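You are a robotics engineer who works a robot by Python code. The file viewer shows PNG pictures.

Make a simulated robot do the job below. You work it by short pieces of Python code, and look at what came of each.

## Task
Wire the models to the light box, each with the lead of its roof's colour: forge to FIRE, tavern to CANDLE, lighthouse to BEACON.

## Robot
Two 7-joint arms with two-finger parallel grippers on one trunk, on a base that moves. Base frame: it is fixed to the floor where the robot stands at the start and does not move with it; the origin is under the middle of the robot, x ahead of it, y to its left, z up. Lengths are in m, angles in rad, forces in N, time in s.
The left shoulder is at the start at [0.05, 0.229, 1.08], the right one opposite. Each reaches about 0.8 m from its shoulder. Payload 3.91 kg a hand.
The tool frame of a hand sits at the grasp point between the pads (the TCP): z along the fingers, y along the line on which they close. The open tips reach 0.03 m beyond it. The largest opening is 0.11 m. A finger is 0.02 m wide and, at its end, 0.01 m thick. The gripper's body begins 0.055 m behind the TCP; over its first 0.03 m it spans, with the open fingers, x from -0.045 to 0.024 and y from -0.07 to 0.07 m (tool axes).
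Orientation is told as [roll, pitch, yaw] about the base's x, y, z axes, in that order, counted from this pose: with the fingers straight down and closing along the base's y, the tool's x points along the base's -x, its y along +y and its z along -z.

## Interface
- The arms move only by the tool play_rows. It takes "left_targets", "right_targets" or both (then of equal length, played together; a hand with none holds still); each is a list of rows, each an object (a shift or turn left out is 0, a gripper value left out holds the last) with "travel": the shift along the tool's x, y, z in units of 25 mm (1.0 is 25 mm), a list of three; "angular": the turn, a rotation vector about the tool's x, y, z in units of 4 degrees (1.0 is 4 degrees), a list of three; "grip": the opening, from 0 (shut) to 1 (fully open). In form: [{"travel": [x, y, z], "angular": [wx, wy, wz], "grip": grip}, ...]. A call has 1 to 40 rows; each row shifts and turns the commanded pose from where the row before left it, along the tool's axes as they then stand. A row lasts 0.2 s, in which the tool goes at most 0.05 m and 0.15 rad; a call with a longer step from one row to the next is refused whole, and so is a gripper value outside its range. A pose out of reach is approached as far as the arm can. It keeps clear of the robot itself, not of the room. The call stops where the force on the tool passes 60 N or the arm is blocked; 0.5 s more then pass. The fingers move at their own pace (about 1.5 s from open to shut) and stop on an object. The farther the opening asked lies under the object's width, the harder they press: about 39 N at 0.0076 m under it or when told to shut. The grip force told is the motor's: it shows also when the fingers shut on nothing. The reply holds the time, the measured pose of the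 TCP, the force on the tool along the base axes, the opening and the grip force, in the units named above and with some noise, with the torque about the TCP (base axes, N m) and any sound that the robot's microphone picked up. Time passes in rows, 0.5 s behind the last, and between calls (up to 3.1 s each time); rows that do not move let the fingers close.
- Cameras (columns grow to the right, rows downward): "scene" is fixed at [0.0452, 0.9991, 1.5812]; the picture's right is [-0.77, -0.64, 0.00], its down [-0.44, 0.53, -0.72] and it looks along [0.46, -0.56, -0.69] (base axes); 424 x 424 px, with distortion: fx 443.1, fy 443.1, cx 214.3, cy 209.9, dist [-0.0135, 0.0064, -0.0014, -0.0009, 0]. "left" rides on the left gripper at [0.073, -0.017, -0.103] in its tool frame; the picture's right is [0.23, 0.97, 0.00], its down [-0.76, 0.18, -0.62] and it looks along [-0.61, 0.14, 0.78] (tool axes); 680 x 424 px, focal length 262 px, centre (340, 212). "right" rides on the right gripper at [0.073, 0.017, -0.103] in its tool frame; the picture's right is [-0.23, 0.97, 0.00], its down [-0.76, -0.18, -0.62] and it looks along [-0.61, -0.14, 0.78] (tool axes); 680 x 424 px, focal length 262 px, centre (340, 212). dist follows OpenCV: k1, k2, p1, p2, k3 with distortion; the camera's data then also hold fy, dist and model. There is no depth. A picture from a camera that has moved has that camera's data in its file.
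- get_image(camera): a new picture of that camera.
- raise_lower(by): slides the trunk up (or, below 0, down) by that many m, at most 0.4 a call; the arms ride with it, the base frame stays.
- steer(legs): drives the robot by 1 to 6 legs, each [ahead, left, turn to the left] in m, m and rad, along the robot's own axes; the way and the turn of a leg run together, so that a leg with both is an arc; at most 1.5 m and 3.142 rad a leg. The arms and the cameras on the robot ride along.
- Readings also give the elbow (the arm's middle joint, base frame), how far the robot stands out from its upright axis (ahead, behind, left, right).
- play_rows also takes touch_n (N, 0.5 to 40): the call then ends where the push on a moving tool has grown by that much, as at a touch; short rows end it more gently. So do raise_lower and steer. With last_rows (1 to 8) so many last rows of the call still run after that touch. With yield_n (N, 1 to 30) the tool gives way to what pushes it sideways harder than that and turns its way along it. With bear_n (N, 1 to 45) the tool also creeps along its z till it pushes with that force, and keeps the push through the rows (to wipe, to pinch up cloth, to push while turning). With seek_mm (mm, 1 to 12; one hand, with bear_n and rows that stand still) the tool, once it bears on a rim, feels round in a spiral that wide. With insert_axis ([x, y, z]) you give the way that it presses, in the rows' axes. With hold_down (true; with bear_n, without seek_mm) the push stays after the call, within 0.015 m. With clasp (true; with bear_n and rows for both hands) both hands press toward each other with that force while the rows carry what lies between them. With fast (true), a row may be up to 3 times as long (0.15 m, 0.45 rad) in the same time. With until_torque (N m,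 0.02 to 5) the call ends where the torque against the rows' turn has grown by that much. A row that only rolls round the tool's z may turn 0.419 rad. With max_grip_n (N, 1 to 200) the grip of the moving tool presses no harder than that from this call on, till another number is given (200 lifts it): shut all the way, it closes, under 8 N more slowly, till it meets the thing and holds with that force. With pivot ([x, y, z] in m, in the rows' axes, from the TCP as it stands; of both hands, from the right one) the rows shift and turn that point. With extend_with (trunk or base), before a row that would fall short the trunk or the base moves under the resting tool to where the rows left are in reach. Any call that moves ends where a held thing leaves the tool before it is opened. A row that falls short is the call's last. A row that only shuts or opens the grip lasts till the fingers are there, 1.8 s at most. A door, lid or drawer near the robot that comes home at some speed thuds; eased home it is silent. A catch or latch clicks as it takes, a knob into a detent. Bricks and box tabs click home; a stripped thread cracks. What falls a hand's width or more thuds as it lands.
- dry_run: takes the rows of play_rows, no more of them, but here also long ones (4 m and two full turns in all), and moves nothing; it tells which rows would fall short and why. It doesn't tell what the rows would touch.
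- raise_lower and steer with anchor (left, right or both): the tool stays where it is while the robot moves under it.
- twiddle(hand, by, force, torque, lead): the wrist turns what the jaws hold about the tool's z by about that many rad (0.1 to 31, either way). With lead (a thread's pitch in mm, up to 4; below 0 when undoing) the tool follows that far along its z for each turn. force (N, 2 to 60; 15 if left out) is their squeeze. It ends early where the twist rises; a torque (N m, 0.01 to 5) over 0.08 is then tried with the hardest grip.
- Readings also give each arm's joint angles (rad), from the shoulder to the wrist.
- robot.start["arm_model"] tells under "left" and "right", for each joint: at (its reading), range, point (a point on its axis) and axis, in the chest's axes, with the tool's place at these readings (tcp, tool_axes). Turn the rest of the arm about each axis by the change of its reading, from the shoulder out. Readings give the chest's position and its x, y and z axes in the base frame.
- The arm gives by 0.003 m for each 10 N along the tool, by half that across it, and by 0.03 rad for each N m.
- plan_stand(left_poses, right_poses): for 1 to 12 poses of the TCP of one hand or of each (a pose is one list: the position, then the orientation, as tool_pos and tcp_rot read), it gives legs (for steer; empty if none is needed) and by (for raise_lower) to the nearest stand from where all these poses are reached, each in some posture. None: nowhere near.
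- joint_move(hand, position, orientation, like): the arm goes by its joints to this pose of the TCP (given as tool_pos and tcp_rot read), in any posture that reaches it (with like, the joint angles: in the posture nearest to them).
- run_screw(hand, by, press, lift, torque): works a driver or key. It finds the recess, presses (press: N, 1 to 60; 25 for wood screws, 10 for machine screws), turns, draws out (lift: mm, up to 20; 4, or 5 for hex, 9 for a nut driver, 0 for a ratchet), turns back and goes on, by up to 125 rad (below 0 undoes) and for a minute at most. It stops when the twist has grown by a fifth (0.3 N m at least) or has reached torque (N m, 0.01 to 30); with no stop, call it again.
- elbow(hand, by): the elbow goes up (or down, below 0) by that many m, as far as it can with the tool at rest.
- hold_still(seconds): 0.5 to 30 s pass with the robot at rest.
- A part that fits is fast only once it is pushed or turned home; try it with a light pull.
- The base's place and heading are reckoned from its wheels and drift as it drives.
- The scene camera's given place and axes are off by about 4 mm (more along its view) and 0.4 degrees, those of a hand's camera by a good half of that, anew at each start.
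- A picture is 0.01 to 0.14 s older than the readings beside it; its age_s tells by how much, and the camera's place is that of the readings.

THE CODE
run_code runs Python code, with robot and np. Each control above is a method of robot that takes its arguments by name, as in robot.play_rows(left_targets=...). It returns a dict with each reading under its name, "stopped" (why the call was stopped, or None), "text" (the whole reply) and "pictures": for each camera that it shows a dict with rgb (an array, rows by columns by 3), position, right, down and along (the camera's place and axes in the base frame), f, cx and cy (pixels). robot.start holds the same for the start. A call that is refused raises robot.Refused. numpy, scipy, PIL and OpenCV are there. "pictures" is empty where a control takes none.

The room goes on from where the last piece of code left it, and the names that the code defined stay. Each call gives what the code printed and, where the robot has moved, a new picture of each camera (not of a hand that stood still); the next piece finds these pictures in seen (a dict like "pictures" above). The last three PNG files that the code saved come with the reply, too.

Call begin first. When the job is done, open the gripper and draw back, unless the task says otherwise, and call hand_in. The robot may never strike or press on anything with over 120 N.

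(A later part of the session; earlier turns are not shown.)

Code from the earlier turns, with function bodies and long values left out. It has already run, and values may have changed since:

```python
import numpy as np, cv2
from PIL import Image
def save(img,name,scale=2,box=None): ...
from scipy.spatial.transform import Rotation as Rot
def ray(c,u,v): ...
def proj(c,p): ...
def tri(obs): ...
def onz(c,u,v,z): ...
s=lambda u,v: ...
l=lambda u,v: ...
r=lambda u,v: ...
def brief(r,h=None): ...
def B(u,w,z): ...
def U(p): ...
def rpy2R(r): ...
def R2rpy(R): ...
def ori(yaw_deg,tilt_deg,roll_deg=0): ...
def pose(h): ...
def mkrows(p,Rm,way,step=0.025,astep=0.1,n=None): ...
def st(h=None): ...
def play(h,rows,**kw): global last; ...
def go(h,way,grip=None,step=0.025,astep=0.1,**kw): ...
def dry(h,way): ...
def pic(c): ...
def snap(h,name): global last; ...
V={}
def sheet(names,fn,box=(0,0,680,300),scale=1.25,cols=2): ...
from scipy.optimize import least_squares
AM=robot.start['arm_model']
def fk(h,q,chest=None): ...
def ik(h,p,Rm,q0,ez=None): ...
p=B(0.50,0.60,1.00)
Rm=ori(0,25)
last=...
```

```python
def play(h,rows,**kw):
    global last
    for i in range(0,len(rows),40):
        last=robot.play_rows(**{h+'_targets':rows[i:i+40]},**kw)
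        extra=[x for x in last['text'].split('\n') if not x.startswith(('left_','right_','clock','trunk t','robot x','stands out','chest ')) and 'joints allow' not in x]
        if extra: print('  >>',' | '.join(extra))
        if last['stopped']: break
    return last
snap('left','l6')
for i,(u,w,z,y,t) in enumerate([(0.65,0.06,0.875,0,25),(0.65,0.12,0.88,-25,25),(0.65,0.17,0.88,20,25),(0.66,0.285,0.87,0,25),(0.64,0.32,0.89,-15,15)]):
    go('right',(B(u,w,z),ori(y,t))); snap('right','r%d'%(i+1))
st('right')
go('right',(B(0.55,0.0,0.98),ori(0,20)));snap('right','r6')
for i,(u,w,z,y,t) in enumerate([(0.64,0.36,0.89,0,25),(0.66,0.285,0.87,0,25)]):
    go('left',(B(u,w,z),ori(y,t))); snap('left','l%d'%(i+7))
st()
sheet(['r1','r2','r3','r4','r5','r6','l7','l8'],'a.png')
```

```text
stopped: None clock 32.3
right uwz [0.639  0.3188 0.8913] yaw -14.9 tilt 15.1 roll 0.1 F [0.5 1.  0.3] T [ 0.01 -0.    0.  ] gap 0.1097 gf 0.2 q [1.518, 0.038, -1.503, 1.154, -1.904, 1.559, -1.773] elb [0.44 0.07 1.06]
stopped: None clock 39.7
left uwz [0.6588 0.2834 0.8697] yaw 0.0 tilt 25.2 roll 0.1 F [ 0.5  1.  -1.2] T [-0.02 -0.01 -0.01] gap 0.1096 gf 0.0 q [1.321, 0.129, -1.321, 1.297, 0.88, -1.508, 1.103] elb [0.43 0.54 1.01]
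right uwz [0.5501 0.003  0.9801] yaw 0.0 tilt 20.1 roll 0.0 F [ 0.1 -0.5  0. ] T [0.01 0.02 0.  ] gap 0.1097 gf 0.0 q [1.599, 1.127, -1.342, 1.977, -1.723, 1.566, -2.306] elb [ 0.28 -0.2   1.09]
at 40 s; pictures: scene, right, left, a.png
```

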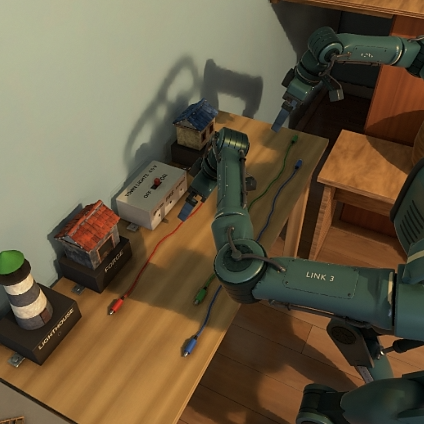

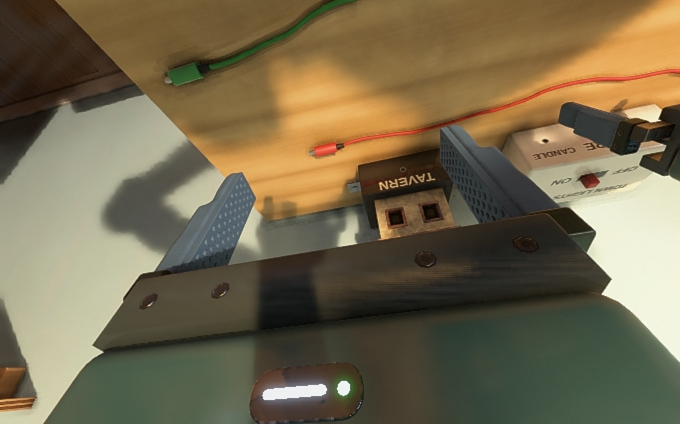

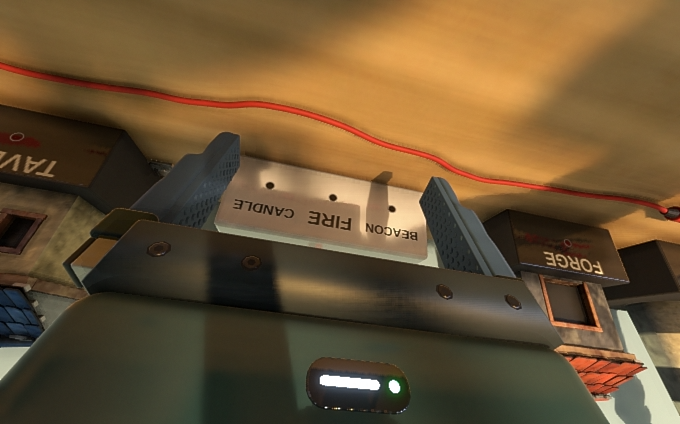

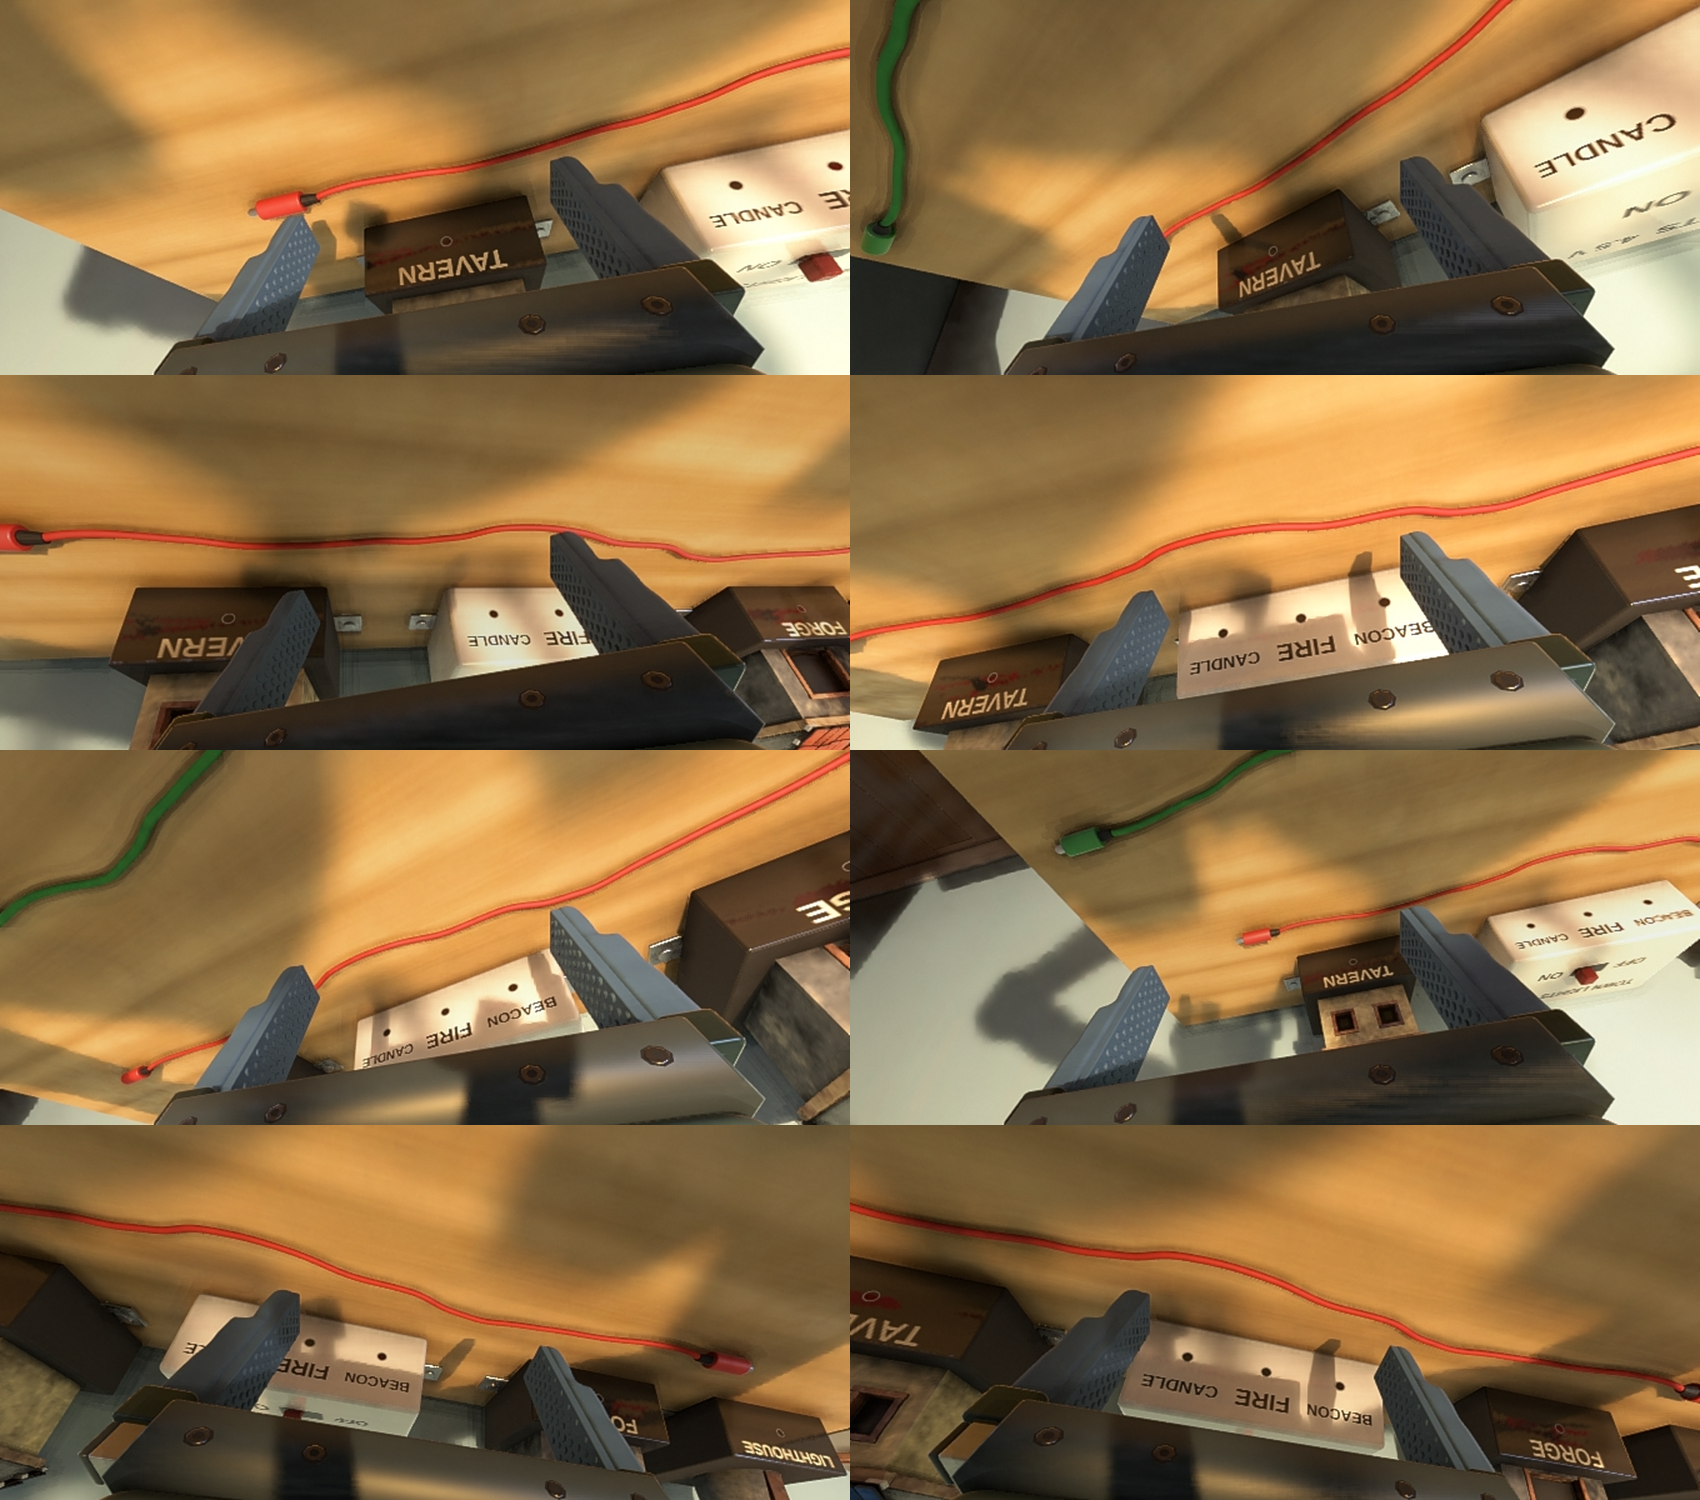

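```python
from scipy.ndimage import map_coordinates, gaussian_filter
from scipy.optimize import minimize
def sh(i,x,y): return ((x-(i%2)*850)/1.25,(y-(i//2)*375)/1.25)
OB={}
def add(v,n,uv): OB[(v,n)]=np.array(uv,float)
for v,i,lst in [('l1',0,[('forge',165,204),('light',429,255)]),('l2',1,[('forge',1033,149),('light',1297,266)]),('l3',2,[('forge',422,620),('light',658,665),('beacon',131,565),('fire',32,547)]),
 ('l4',3,[('forge',1242,623),('light',1528,614),('candle',960,633)]),('l5',4,[('beacon',316,1001)]),
 ('r1',0,[('tavern',446,241),('candle',736,185),('fire',835,165)]),('r2',1,[('tavern',1273,251),('candle',1575,113)]),('r3',2,[('tavern',228,618),('candle',493,614),('fire',559,613),('forge',801,609)]),
 ('r4',3,[('tavern',992,677),('candle',1223,633),('fire',1301,618),('beacon',1384,602)]),('r5',4,[('candle',386,1032),('fire',445,1012),('beacon',513,987)]),
 ('r6',5,[('tavern',1353,961),('candle',1531,926),('fire',1588,914),('beacon',1648,902)]),('l7',6,[('fire',309,1342),('beacon',382,1357),('light',780,1432)]),
 ('l8',7,[('tavern',871,1296),('candle',1187,1357),('fire',1266,1372),('beacon',1340,1386),('forge',1560,1428)])]:
    for n,x,y in lst: add(v,n,sh(i,x,y))
add('l0','forge',(296,180));add('l0','beacon',(133,148));add('l0','fire',(79.5,137));add('l0','candle',(23,126));add('r0','tavern',(302,195));add('r0','beacon',(553,145))
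SO={}
for n in ['tavern','candle','fire','beacon','forge','light']:
    p,res=tri([(V[v],*uv) for (v,m),uv in OB.items() if m==n]);SO[n]=p;print(n,U(p),np.abs(res).max())
def refine(c,n,uv):
    g=c['rgb'].astype(float).mean(2);g=gaussian_filter(g,0.5)
    th=np.linspace(0,2*np.pi,32,endpoint=False)
    def circ(rad): return np.array([proj(c,SO[n]+B(0,rad*np.cos(t),rad*np.sin(t)))-proj(c,SO[n]) for t in th])
    smp=lambda P,x: map_coordinates(g,[(P+x)[:,1],(P+x)[:,0]],order=3,prefilter=False).mean()
    if n in('candle','fire','beacon'):
        a,b=circ(0.0022),circ(0.0042); f=lambda x: smp(a,x)-smp(b,x)
    else:
        a,b,d=circ(0.0033),circ(0.0018),circ(0.005); f=lambda x: -(smp(a,x)-0.5*smp(b,x)-0.5*smp(d,x))
    best=min(((f(uv+[dx,dy]),dx,dy) for dx in np.arange(-2,2.1,.5) for dy in np.arange(-2,2.1,.5)))
    x0=uv+best[1:]
    return minimize(f,x0,method='Nelder-Mead',options={'initial_simplex':[x0,x0+[.3,0],x0+[0,.3]],'xatol':.01}).x
OR={k:refine(V[k[0]],k[1],uv) for k,uv in OB.items()}
print(np.array([OR[k]-OB[k] for k in OB]).mean(0),np.array([OR[k]-OB[k] for k in OB]).std(0))
names=list(SO)
CAL={'left':np.zeros(6),'right':np.zeros(6)}
def corr(c,x=None):
    if 'hand' not in c: return c
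    x=CAL[c['hand']] if x is None else x
    M=np.array([c['right'],c['down'],c['along']]).T
    M2=M@Rot.from_rotvec(x[3:]).as_matrix()
    d=dict(c);d['position']=c['position']+M@x[:3];d['right'],d['down'],d['along']=M2.T;d['cx']=c['cx']-0.5;d['cy']=c['cy']-0.5
    return d
def res(x):
    cal={'left':x[:6],'right':x[6:12]};P=x[12:].reshape(-1,3);r=[]
    for (v,n),uv in OR.items():
        r+=list((proj(corr(V[v],cal[V[v]['hand']]),P[names.index(n)])-uv)/0.6)
    for h in cal: r+=list(cal[h][:3]/0.0025)+list(cal[h][3:]/0.0045)
    return np.array(r)
sol=least_squares(res,np.concatenate([np.zeros(12)]+[SO[n] for n in names]),loss='soft_l1',x_scale=0.001)
cov=np.linalg.inv(sol.jac.T@sol.jac);sd=np.sqrt(np.diag(cov))
print(sol.x[:12].reshape(2,6),sd[:12].reshape(2,6),sep='\n')
CAL={'left':sol.x[:6],'right':sol.x[6:12]}
for i,n in enumerate(names): SO[n]=sol.x[12+3*i:15+3*i];print(n,U(SO[n]),sd[12+3*i:15+3*i])
rr_=res(sol.x)[:-12].reshape(-1,2)*.6
print('rms',rr_.std(0))
for k,e in zip(OR,rr_): print(k,e.round(1),end='; ')
```

```text
tavern [0.7345 0.0606 0.8234] 4.6
candle [0.7348 0.2394 0.8239] 3.1
fire [0.7347 0.2913 0.8242] 3.3
beacon [0.7343 0.3432 0.8248] 3.1
forge [0.7365 0.5208 0.8248] 3.0
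light [0.7393 0.7007 0.8243] 1.8
[-0.2171 -0.1857] [0.2711 0.297 ]
[[ 0.002  -0.0001 -0.0027  0.0017 -0.003   0.0001]
 [ 0.0001  0.0005  0.0013 -0.0041  0.0002  0.0056]]
[[0.0009 0.0016 0.001  0.0029 0.0021 0.0011]
 [0.0008 0.0017 0.0009 0.0025 0.0016 0.0012]]
tavern [0.735  0.0608 0.8249] [0.0009 0.0007 0.0018]
candle [0.7355 0.2392 0.8249] [0.0007 0.0007 0.0018]
fire [0.7349 0.2909 0.8254] [0.0006 0.0007 0.0018]
beacon [0.7348 0.3429 0.8256] [0.0006 0.0007 0.0018]
forge [0.7359 0.5216 0.8253] [0.0007 0.0007 0.0018]
light [0.7376 0.7023 0.8247] [0.0011 0.001  0.0019]
rms [0.7644 0.3826]
('l1', 'forge') [ 0.2 -1.2]; ('l1', 'light') [ 0.7 -0.7]; ('l2', 'forge') [-0.7  0.3]; ('l2', 'light') [-1.1  0.2]; ('l3', 'forge') [1.9 0.7]; ('l3', 'light') [1.1 0.5]; ('l3', 'beacon') [0.4 0.8]; ('l3', 'fire') [0.5 1. ]; ('l4', 'forge') [-0.3  0. ]; ('l4', 'light') [-0.4 -0.1]; ('l4', 'candle') [-0.8  0.4]; ('l5', 'beacon') [-0.   0.4]; ('r1', 'tavern') [-0.3  0.1]; ('r1', 'candle') [-0.4 -0.1]; ('r1', 'fire') [-0.1 -0.2]; ('r2', 'tavern') [-0.2  0.4]; ('r2', 'candle') [-0.   0.4]; ('r3', 'tavern') [0.3 0.2]; ('r3', 'candle') [0.4 0.1]; ('r3', 'fire') [0.4 0. ]; ('r3', 'forge') [-0.5 -0.2]; ('r4', 'tavern') [-1.  0.]; ('r4', 'candle') [-0.4 -0.3]; ('r4', 'fire') [-0.8 -0.3]; ('r4', 'beacon') [-0.6 -0.6]; ('r5', 'candle') [ 2.  -0.1]; ('r5', 'fire') [ 1.5 -0. ]; ('r5', 'beacon') [ 1.4 -0.1]; ('r6', 'tavern') [0.4 0.2]; ('r6', 'candle') [0.2 0.3]; ('r6', 'fire') [0.3 0.2]; ('r6', 'beacon') [0.4 0.1]; ('l7', 'fire') [-1.4 -0.1]; ('l7', 'beacon') [-1.  -0.1]; ('l7', 'light') [-0.1  0.1]; ('l8', 'tavern') [ 0.8 -0.6]; ('l8', 'candle') [ 0.6 -0.2]; ('l8', 'fire') [ 0.1 -0.1]; ('l8', 'beacon') [ 0.1 -0.3]; ('l8', 'forge') [ 0.3 -0.1]; ('l0', 'forge') [ 0.1 -0.1]; ('l0', 'beacon') [-1.  -0.4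]; ('l0', 'fire') [-1.  -0.3]; ('l0', 'candle') [ 0.  -0.2]; ('r0', 'tavern') [-0.1  0. ]; ('r0', 'beacon') [-0. -0.];
at 40 s; pictures: none, as the robot has not moved
```

```python
from PIL import ImageDraw
def zoom(items,fn,half=(45,30),sc=6,cols=3,gain=1.0):
    W,Hh=half[0]*2*sc,half[1]*2*sc
    out=Image.new('RGB',(W*min(cols,len(items)),Hh*((len(items)+cols-1)//cols)))
    for i,it in enumerate(items):
        c=it[0]; c=V[c] if isinstance(c,str) else c
        cc=corr(c); ctr=proj(cc,it[1]) if len(it[1])==3 else np.array(it[1])
        x0,y0=int(round(ctr[0]))-half[0],int(round(ctr[1]))-half[1]
        rgb=c['rgb'] if gain==1 else (255*(c['rgb']/255.)**(1/gain)).astype(np.uint8)
        im=Image.fromarray(rgb).crop((x0,y0,x0+2*half[0],y0+2*half[1])).resize((W,Hh),Image.BICUBIC)
        d=ImageDraw.Draw(im)
        for x in range((x0//10+1)*10,x0+2*half[0],10): d.line([((x-x0+.5)*sc,0),((x-x0+.5)*sc,6)],fill='white'); d.text(((x-x0+.5)*sc-8,7),str(x),fill='white')
        for y in range((y0//10+1)*10,y0+2*half[1],10): d.line([(0,(y-y0+.5)*sc),(6,(y-y0+.5)*sc)],fill='white'); d.text((8,(y-y0+.5)*sc-5),str(y),fill='white')
        for pl in (it[2] if len(it)>2 else []):
            q=[tuple((proj(cc,p)-[x0,y0]+.5)*sc) for p in pl]
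            if len(q)==1: d.ellipse([q[0][0]-2,q[0][1]-2,q[0][0]+2,q[0][1]+2],fill='cyan')
            else: d.line(q,fill='cyan')
        out.paste(im,((i%cols)*W,(i//cols)*Hh))
    out.save(fn)
p,e=tri([(corr(V['l1']),*sh(0,268,152)),(corr(V['l2']),*sh(1,1204,138)),(corr(V['l3']),*sh(2,560,574)),(corr(V['l4']),*sh(3,1336,546)),(corr(V['l5']),*sh(4,728,901))]);print(U(p),e)
redL=p
p,e=tri([(corr(V['r1']),*sh(0,280,205)),(corr(V['r6']),*sh(5,1255,937)),(corr(V['r0']),208,176),(corr(V['r5']),*sh(4,133,1074))]);print(U(p),e)
redR=p
zoom([(v,redL) for v in ['l1','l2','l3','l4','l5']]+[('r1',redR)],'a.png',half=(55,30),sc=5)
```

```text
[0.6857 0.5923 0.8064] [array([ 0.7, -1. ]), array([-0.2,  0.1]), array([1. , 0.4]), array([-0.9,  0.5]), array([-1. ,  0.6])]
[ 0.6852 -0.0341  0.8062] [array([-1.8,  0.4]), array([ 0.8, -0.9]), array([-0.5, -0.5]), array([1.2, 0.9])]
at 40 s; pictures: a.png
```

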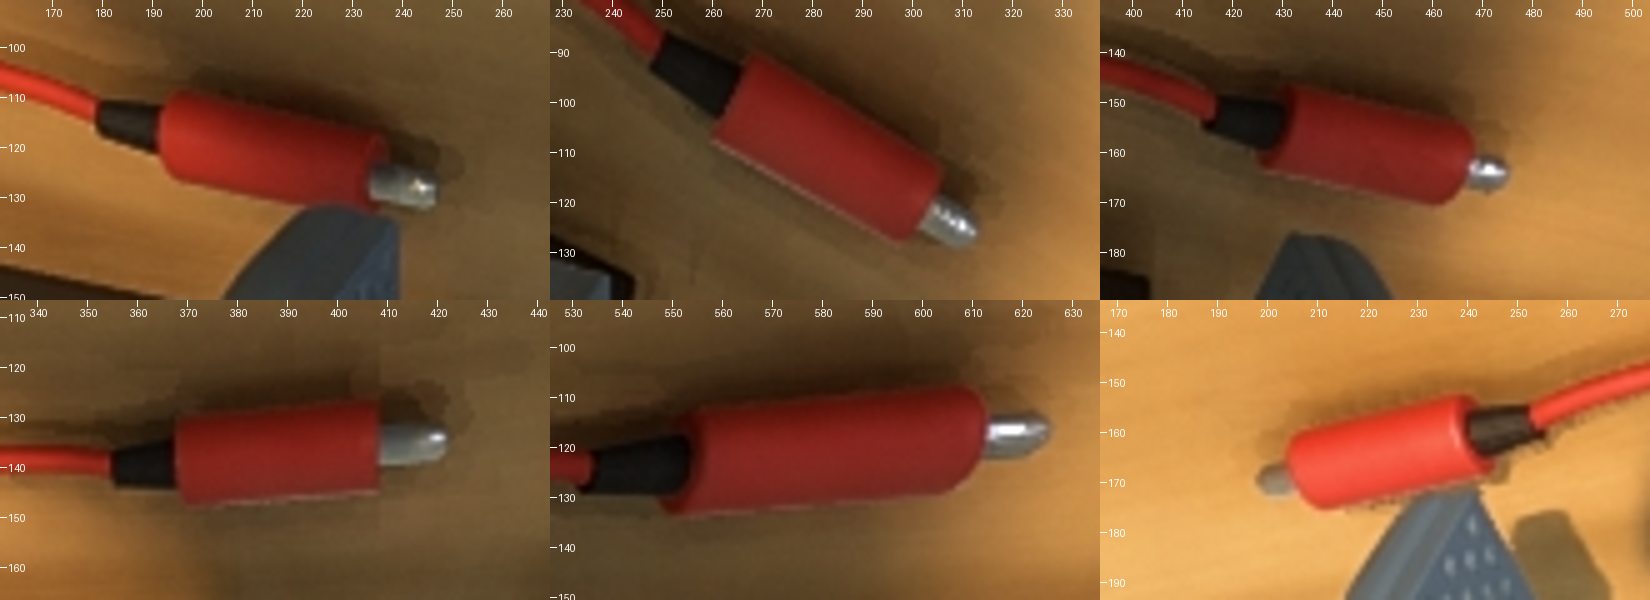

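```python
def T2(lst): 
    p,e=tri([(corr(V[v]),x,y) for v,x,y in lst]);return p,np.abs(e).max()
tip,e=T2([('l1',247,129),('l2',312,127),('l3',474.5,164.5),('l4',422,134.5),('l5',626,116)]);print('tip',U(tip),e)
boot,e=T2([('l1',179,114),('l2',249,90),('l3',415,152),('l4',355,140),('l5',533,124)]);print('boot',U(boot),e)
c=corr(V['l4']);z=0.8064
pts=[U(onz(c,x,y,z)) for x,y in [(422,134.5),(408,135.5),(367.5,139),(355,140)]];print(np.array(pts))
dep=(redL-c['position'])@c['along'];
a1=ray(c,388,128.3)[1];a2=ray(c,388,146.2)[1];print('dia',np.arccos(a1@a2)*np.linalg.norm(redL-c['position']))
a1=ray(c,412,131)[1];a2=ray(c,412,139.3)[1];print('pin',np.arccos(a1@a2)*np.linalg.norm(tip-c['position']))
# overlay assumed faces
def face(n,hw,z0=0.80,z1=0.855):
    s_=U(SO[n]);return [[B(s_[0],s_[1]+a*hw,z) for a,z in [(-1,z0),(1,z0),(1,z1),(-1,z1),(-1,z0)]],[SO[n]]]
zoom([('l3',SO['forge'],face('forge',.06)),('l4',SO['forge'],face('forge',.06)),('l1',SO['light'],face('light',.06)),('l4',SO['light'],face('light',.06)),('r1',SO['tavern'],face('tavern',.06)),('r4',SO['fire'],face('fire',.08,z1=.87))],'a.png',half=(130,60),sc=3,cols=2,gain=1.5)
```

```text
tip [0.6871 0.6151 0.805 ] 1.4
boot [0.6871 0.5674 0.8049] 1.9
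[[0.686  0.6155 0.8064]
 [0.6858 0.6061 0.8064]
 [0.6856 0.5776 0.8064]
 [0.6855 0.5684 0.8064]]
dia 0.012301144687115927
pin 0.0056394569757891614
at 40 s; pictures: a.png
```

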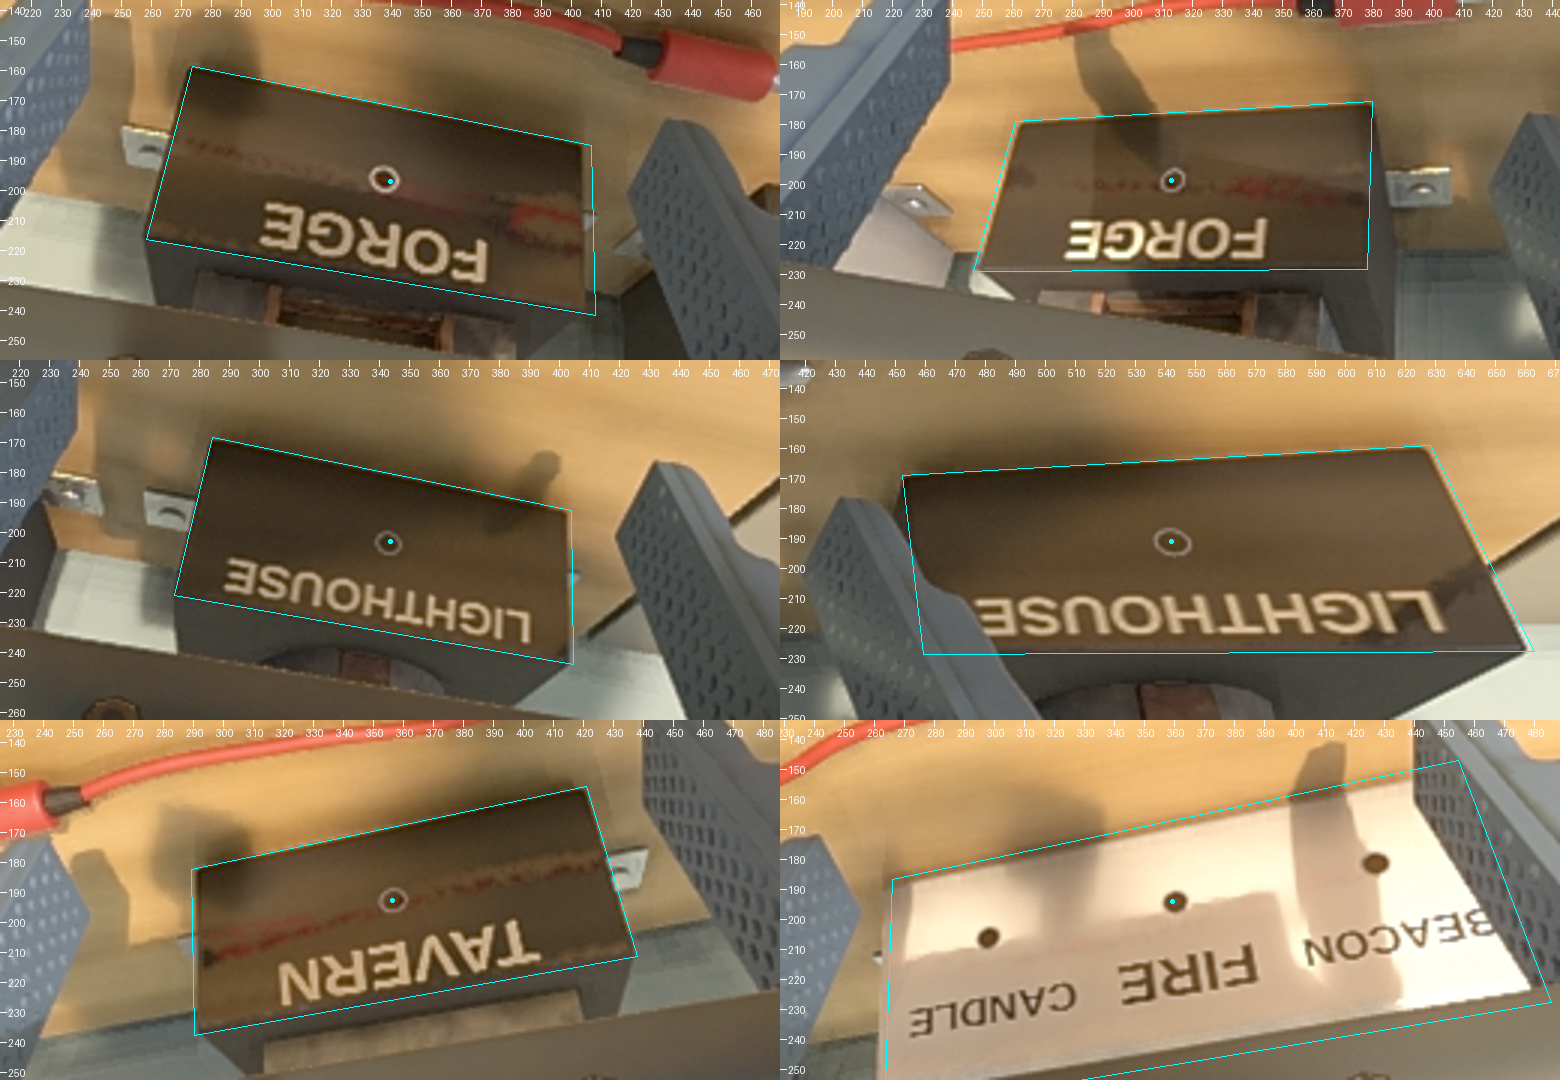

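```python
def toolcam(c):
    cc=corr(c);d=dict(cc);R_=c['tR']
    d['position']=R_.T@(cc['position']-c['tp'])
    for k in('right','down','along'): d[k]=R_.T@cc[k]
    return d
def avgtool(h):
    L_=[toolcam(c) for c in V.values() if c.get('hand')==h];d=dict(L_[0])
    for k in('position','right','down','along'): d[k]=np.mean([x[k] for x in L_],0)
    d.pop('hand');return d
TC={h:avgtool(h) for h in('left','right')}
def onplane(c,u,v,ax,val):
    o,d=ray(c,u,v);return o+d*(val-o[ax])/d[ax]
for uv in[(138,221),(83,286),(545,300),(563,343),(64,263),(122,208)]: print(uv,onplane(TC['left'],*uv,0,0.024))
def fing(h,gap):
    out=[]
    for sg in(-1,1):
        y=sg*gap/2
        out.append([np.array(p) for p in[(0.01,y,-0.03),(0.01,y,0.03),(-0.01,y,0.03),(-0.01,y,-0.03)]])
        out.append([np.array(p) for p in[(0.01,y,0.03),(0.01,y+sg*.01,0.03),(0.01,y+sg*.01,0.01)]])
    return out
it=[]
for h,v in(('left','l7'),('right','r1')):
    c=dict(TC[h]);c['rgb']=V[v]['rgb']
    it+=[(c,np.array([0,-.055,.02]),fing(h,.1096)),(c,np.array([0,.055,.02]),fing(h,.1096))]
zoom(it,'a.png',half=(50,40),sc=7,cols=2,gain=1.4)
zoom([('l6',(300,200)),('l8',(560,320)),('r6',(420,210)),('l8',(80,250))],'b.png',half=(110,90),sc=3,cols=2,gain=1.3)
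```

```text
(138, 221) [ 0.024  -0.0536 -0.0566]
(83, 286) [ 0.024  -0.0528 -0.0751]
(545, 300) [ 0.024   0.0561 -0.0619]
(563, 343) [ 0.024   0.0524 -0.0743]
(64, 263) [ 0.024  -0.0591 -0.0708]
(122, 208) [ 0.024  -0.0592 -0.0532]
at 40 s; pictures: a.png, b.png
```

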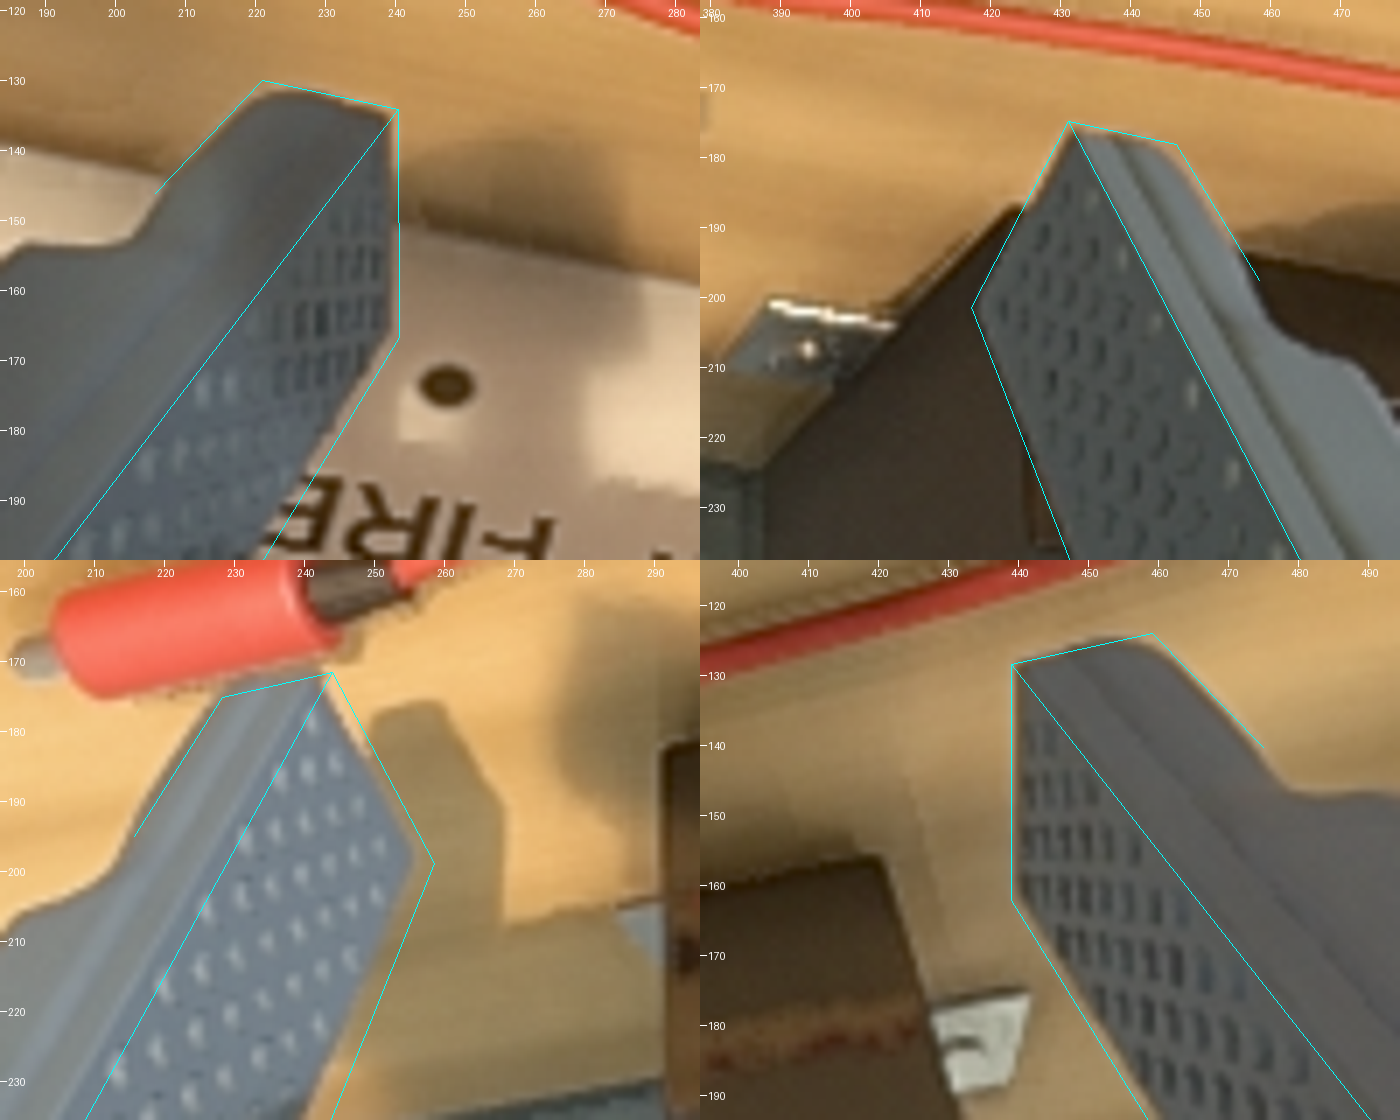

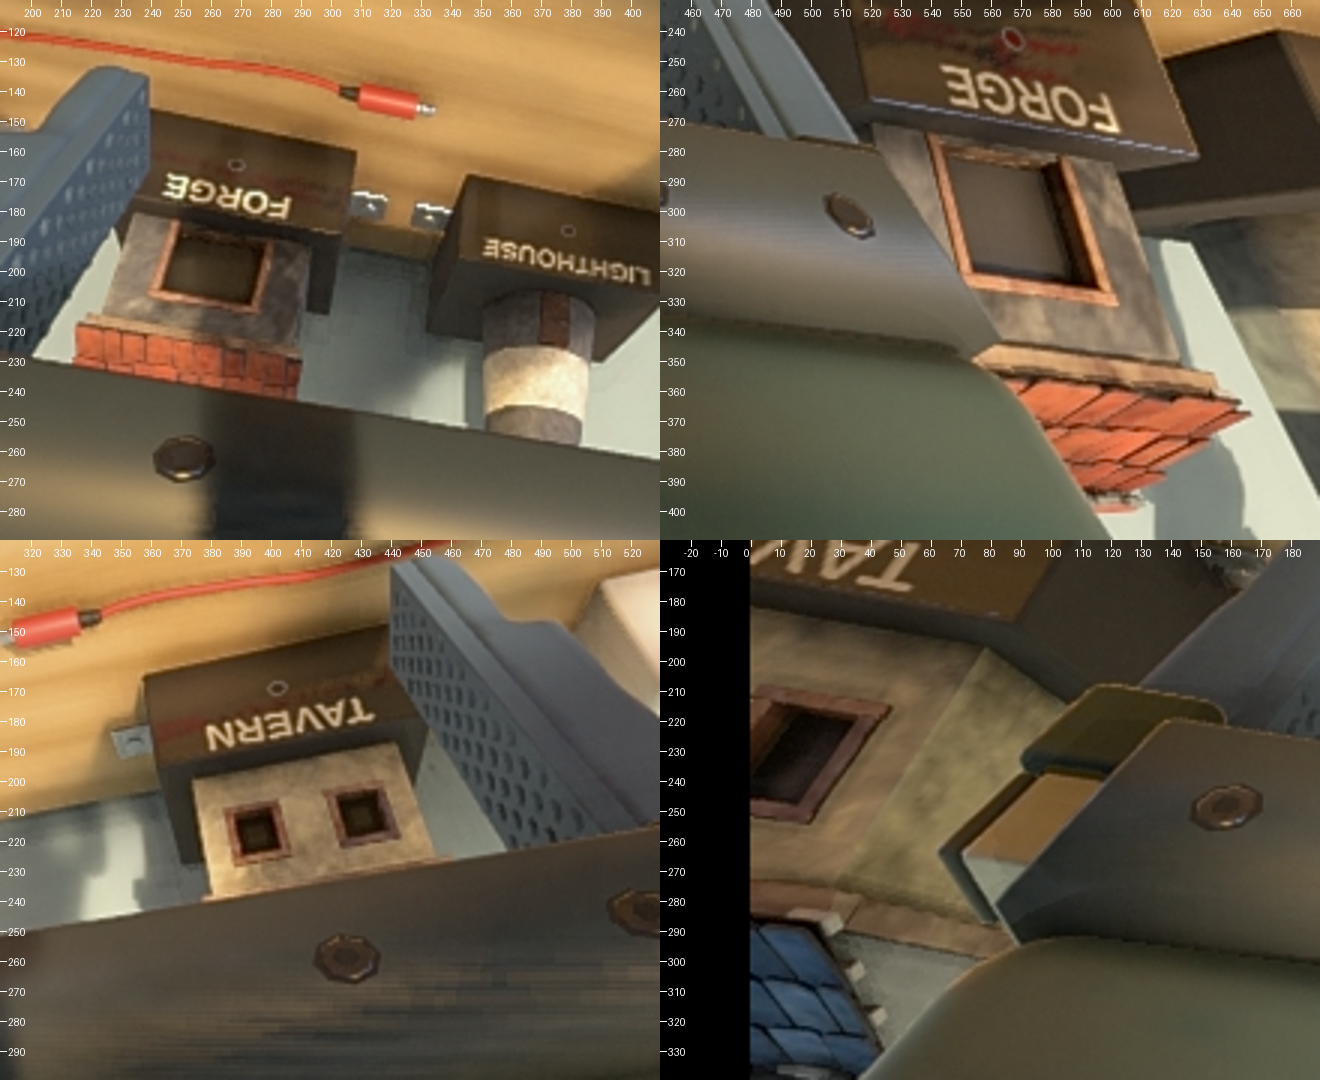

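```python
p,e=T2([('l6',289.5,229),('l8',646,367)]);print('forge eave',U(p),e)
p,e=T2([('l6',289.5,225),('l8',634,354)]);print('forge eave beam',U(p),e)
def tipway(u,w,z,Rm,pt=(0,0,0.03)):
    return (B(u,w,z)-Rm@np.array(pt),Rm)
LOW=(0.01,0,0.03)
def lowz(h):
    p,Rm=pose(h);g=last[h+'_finger_gap']/2
    return min((p+Rm@np.array([x,y,0.03]))[2] for x in(-.01,.01) for y in(-g-.006,g+.006))
def mv(h,d,n=None,step=0.025,**kw):
    p,Rm=pose(h)
    return play(h,mkrows(p,Rm,[(p+B(*d),Rm)],step,n=n),**kw)
go('left',[(B(0.60,0.40,0.92),ori(0,25)),tipway(0.62,0.66,0.85,ori(45,25),LOW),tipway(0.62,0.66,0.812,ori(45,25),LOW)],grip=0.28)
st('left')
mv('left',(0,0,-0.018),n=18,touch_n=2);st('left');print('low',lowz('left'))
mv('left',(0,0,0.04))
go('right',[tipway(0.62,0.0,0.85,ori(-45,25),LOW),tipway(0.62,0.0,0.812,ori(-45,25),LOW)],grip=0.28)
mv('right',(0,0,-0.018),n=18,touch_n=2);st('right');print('low',lowz('right'))
mv('right',(0,0,0.06));
```

```text
forge eave [0.7415 0.5709 0.9242] 1.5
forge eave beam [0.7462 0.5697 0.9155] 0.7
stopped: None clock 43.9
left uwz [0.6196 0.6563 0.8422] yaw 45.3 tilt 24.6 roll -0.2 F [0.2 0.4 0. ] T [ 0.01 -0.    0.02] gap 0.0304 gf 0.2 q [1.119, 0.946, -1.161, 1.642, 0.892, -1.557, 1.417] elb [0.31 0.76 1.01]
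  >> stopped in row 13 (left hand): the force on the tool changed by as much as was asked; the commanded pose now lies on the row's line, as far along as the tool got
stopped: stopped in row 13 (left hand): the force on the tool changed by as much as was asked; the commanded pose now lies on the row's line, as far along as the tool got clock 47.0
left uwz [0.6189 0.6571 0.8327] yaw 45.1 tilt 24.6 roll -0.2 F [-0.7 -0.2  0.3] T [ 0.01 -0.    0.02] gap 0.0305 gf 0.3 q [1.133, 0.951, -1.203, 1.634, 0.899, -1.525, 1.426] elb [0.31 0.76 1.  ]
low 0.8012044957161235
  >> stopped in row 16 (right hand): the force on the tool changed by as much as was asked; the commanded pose now lies on the row's line, as far along as the tool got
stopped: stopped in row 16 (right hand): the force on the tool changed by as much as was asked; the commanded pose now lies on the row's line, as far along as the tool got clock 53.9
right uwz [0.6185 0.0008 0.8294] yaw -45.0 tilt 25.2 roll -0.1 F [-0.4 -0.4  0.2] T [0.01 0.01 0.02] gap 0.0315 gf 0.2 q [1.354, 0.833, -1.513, 1.672, -2.168, 1.517, -1.482] elb [ 0.35 -0.15  1.03]
low 0.7979783906786196
at 55 s; pictures: scene, right, left
```

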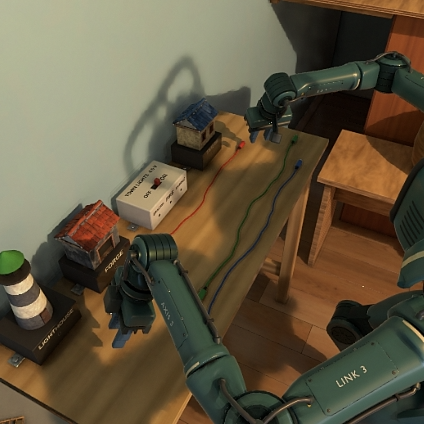

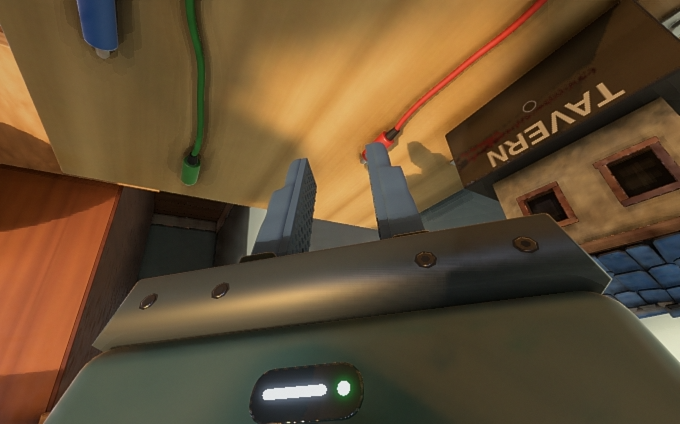

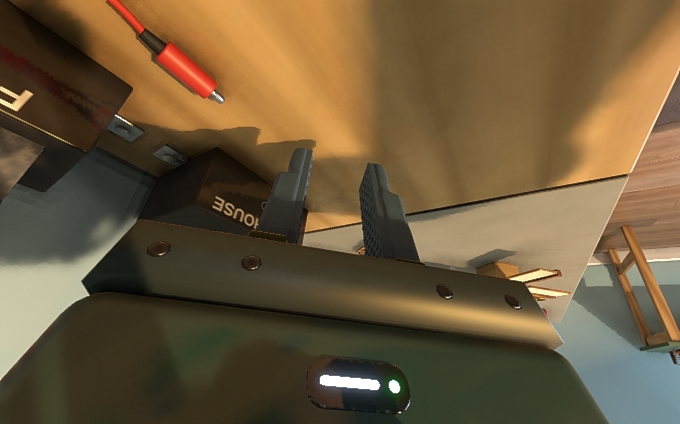

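```python
PL=0.0285;PR=0.006;PIN=0.0095
def cyl(c0,ax,a,b,rad,n=20):
    ax=ax/np.linalg.norm(ax);e1=np.cross(ax,[0.01,0.02,1]);e1/=np.linalg.norm(e1);e2=np.cross(ax,e1)
    th=np.linspace(0,2*np.pi,n+1)
    return [[c0+ax*s_+rad*(e1*np.cos(t)+e2*np.sin(t)) for t in th] for s_ in(a,b)]
def plugdraw(c0,ax): return cyl(c0,ax,-PL/2,PL/2,PR)+cyl(c0,ax,PL/2,PL/2+PIN,0.00275)+[[c0+ax*(PL/2+PIN)]]
def cmask(rgb,col):
    f=rgb.astype(float)+3;r,g,b=f[...,0],f[...,1],f[...,2]
    if col=='red': return np.clip(((r-g)/r-0.46)/0.12,0,1)*np.clip((b/g-0.55)/.1,0,1)*(r>45)
    if col=='green': return np.clip((g/r-1.0)/0.25,0,1)*np.clip((g/b-1.15)/.2,0,1)*(g>30)
    if col=='blue': return np.clip((b/r-1.05)/0.4,0,1)*np.clip((b/g-1.1)/.2,0,1)*(b>40)
def hullmask(cc,c0,ax,x0,y0,W,Hh,k=4):
    P=np.array([proj(cc,p) for ring in cyl(c0,ax,-PL/2,PL/2,PR,14) for p in ring])
    P=((P-[x0,y0]+.5)*k-.5)*16
    m=np.zeros((Hh*k,W*k),np.uint8);cv2.fillConvexPoly(m,cv2.convexHull(P.astype(np.int32)),255,cv2.LINE_AA,4)
    return cv2.resize(m,(W,Hh),interpolation=cv2.INTER_AREA)/255.
def fitplug(views,col,u,w,hd,z=0.806):
    D=[]
    for v in views:
        c=V[v];cc=corr(c);ctr=proj(cc,B(u,w,z));x0,y0=max(0,int(ctr[0])-60),max(0,int(ctr[1])-60)
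        m=cmask(c['rgb'][y0:y0+120,x0:x0+120],col);D.append((cc,x0,y0,m))
    def f(x):
        ax=B(np.cos(x[2]/30),np.sin(x[2]/30),0);t=0
        for cc,x0,y0,m in D:
            hm=hullmask(cc,B(x[0]/1000,x[1]/1000,z),ax,x0,y0,m.shape[1],m.shape[0]);t+=-(hm*(2*m-1)).sum()/hm.sum()
        return t
    h0=np.radians(hd)*30
    x=np.array(min(((f([u*1000+a,w*1000+b,h0]),u*1000+a,w*1000+b,h0) for a in range(-12,13,4) for b in range(-12,13,4)))[1:])
    for _ in range(2):
        s_=minimize(f,x,method='Nelder-Mead',options={'initial_simplex':[x,x+[2,0,0],x+[0,2,0],x+[0,0,5]],'xatol':.05,'fatol':1e-4});x=s_.x
    out=(x[0]/1000,x[1]/1000,np.degrees(x[2]/30));print('plug',np.round(out,4),'score',round(-s_.fun/len(views),2))
    c0=B(out[0],out[1],z);ax=B(np.cos(x[2]/30),np.sin(x[2]/30),0)
    zoom([(v,c0,plugdraw(c0,ax)) for v in views],'fit.png',half=(55,45),sc=5)
    return out
snap('left','l9')
go('left',[tipway(0.64,0.60,0.86,ori(90,0,-6)),tipway(0.683,0.592,0.835,ori(90,0,-6))],grip=0.23);st('left')
robot.hold_still(seconds=0.5)
snap('left','l10')
fitplug(['l9'],'red',0.686,0.592,90);fitplug(['l10'],'red',0.686,0.592,90)
```

```text
stopped: None clock 57.7
left uwz [0.6781 0.5913 0.8669] yaw 89.9 tilt -0.0 roll -5.6 F [-0.2 -0.7 -0.2] T [ 0.    0.02 -0.02] gap 0.0253 gf 0.1 q [1.234, 0.62, -1.005, 1.136, 1.124, -1.677, 1.96] elb [0.38 0.69 1.  ]
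plug [ 0.6875  0.5936 92.3834] score 0.4
plug [ 0.6857  0.5938 90.1703] score 0.49
at 58 s; pictures: scene, left, fit.png
```

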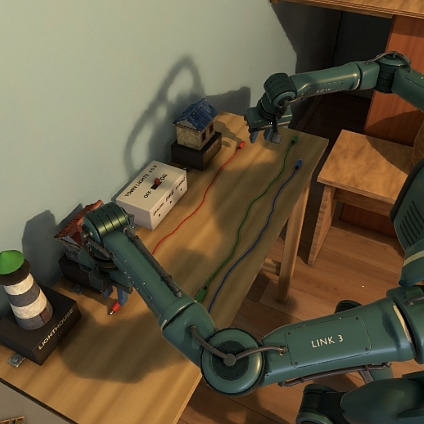

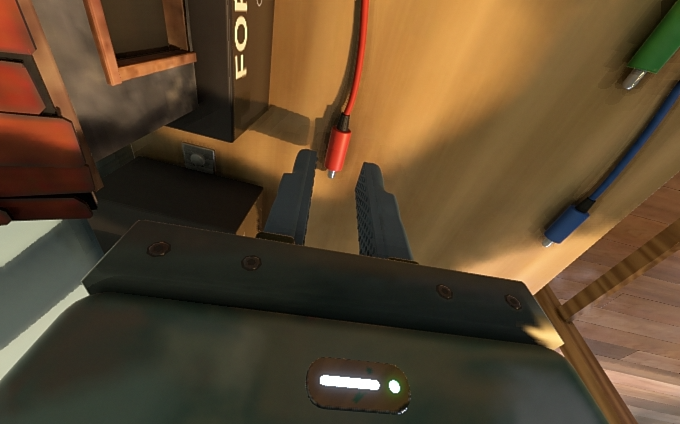

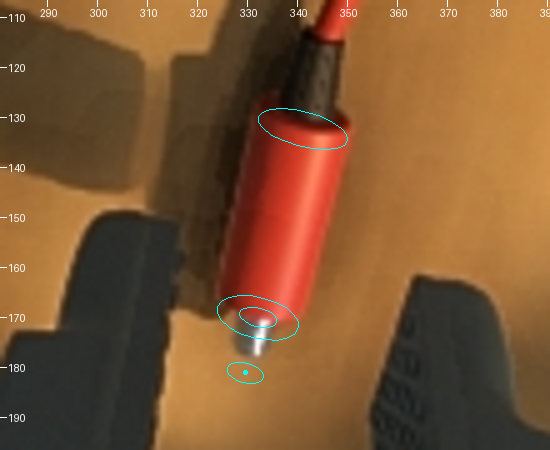

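```python
def settle(n=2):
    global last
    acc=[robot.hold_still(seconds=0.5) for _ in range(n)]
    last=dict(acc[-1])
    for h in('left','right'):
        for k in('_tool_pos','_tcp_rot','_wrist_force','_ft_torque','_finger_gap'):
            last[h+k]=np.round(np.mean([a[h+k] for a in acc],0),4)
def tip(h,pt=(0,0,0.03)):
    p,Rm=pose(h);return U(p+Rm@np.array(pt))
def grip(h,g,n=1,**kw): return play(h,[{'grip':g}]+[{}]*(n-1) if n>1 else [{'grip':g}],**kw)
settle();print(tip('left'))
go('left',tipway(0.6852,0.592,0.816,ori(90,0,-6)),step=0.008,touch_n=4);settle();print(tip('left'))
mv('left',(0,0,-0.018),n=18,touch_n=2);settle();print(tip('left'),lowz('left'));st('left')
```

```text
[0.6806 0.5917 0.8367]
[0.6869 0.5923 0.8152]
  >> stopped in row 15 (left hand): the force on the tool changed by as much as was asked; the commanded pose now lies on the row's line, as far along as the tool got
[0.6872 0.5922 0.8017] 0.7998879818211959
stopped: None clock 66.1
left uwz [0.6842 0.5922 0.8316] yaw 90.0 tilt -0.0 roll -5.7 F [-0.2  0.  -0. ] T [-0.01  0.    0.01] gap 0.0253 gf 0.0 q [1.187, 0.597, -1.012, 1.086, 1.096, -1.609, 1.936] elb [0.38 0.68 0.99]
at 66 s; pictures: scene, left
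```

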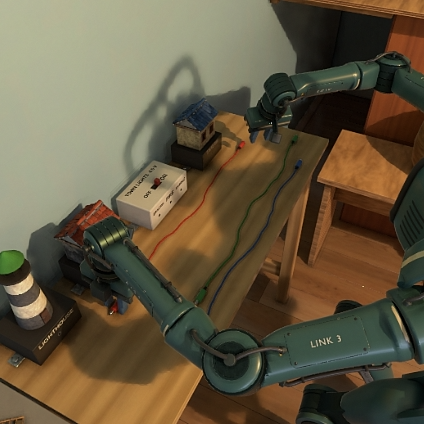

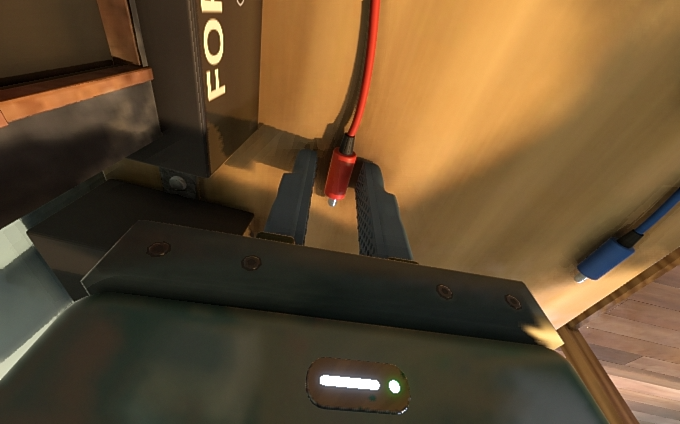

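```python
grip('left',0.0,max_grip_n=15);st('left')
mv('left',(0,0,0.008),n=2)
p,Rm=pose('left')
go('left',[tipway(0.635,0.588,0.810,ori(90,0,0))],step=0.012);settle();st('left');print(tip('left'))
snap('left','tmp');save(V['tmp'],'a.png',4,(240,90,440,250))
```

```text
stopped: None clock 67.0
left uwz [0.684  0.5922 0.8315] yaw 89.9 tilt 0.2 roll -6.1 F [-0.2 -0.1 -0.3] T [ 0.01 -0.02  0.02] gap 0.0122 gf 9.8 q [1.183, 0.6, -1.012, 1.094, 1.093, -1.606, 1.941] elb [0.38 0.68 0.99]
stopped: None clock 70.2
left uwz [0.6342 0.589  0.8403] yaw 90.0 tilt -0.1 roll 0.1 F [ 0.1 -0.2  0.2] T [-0.01  0.02 -0.  ] gap 0.012 gf 14.0 q [1.134, 0.682, -0.981, 1.281, 1.159, -1.751, 2.032] elb [0.36 0.7  0.99]
[0.6342 0.5889 0.8103]
at 70 s; pictures: scene, left, a.png
```

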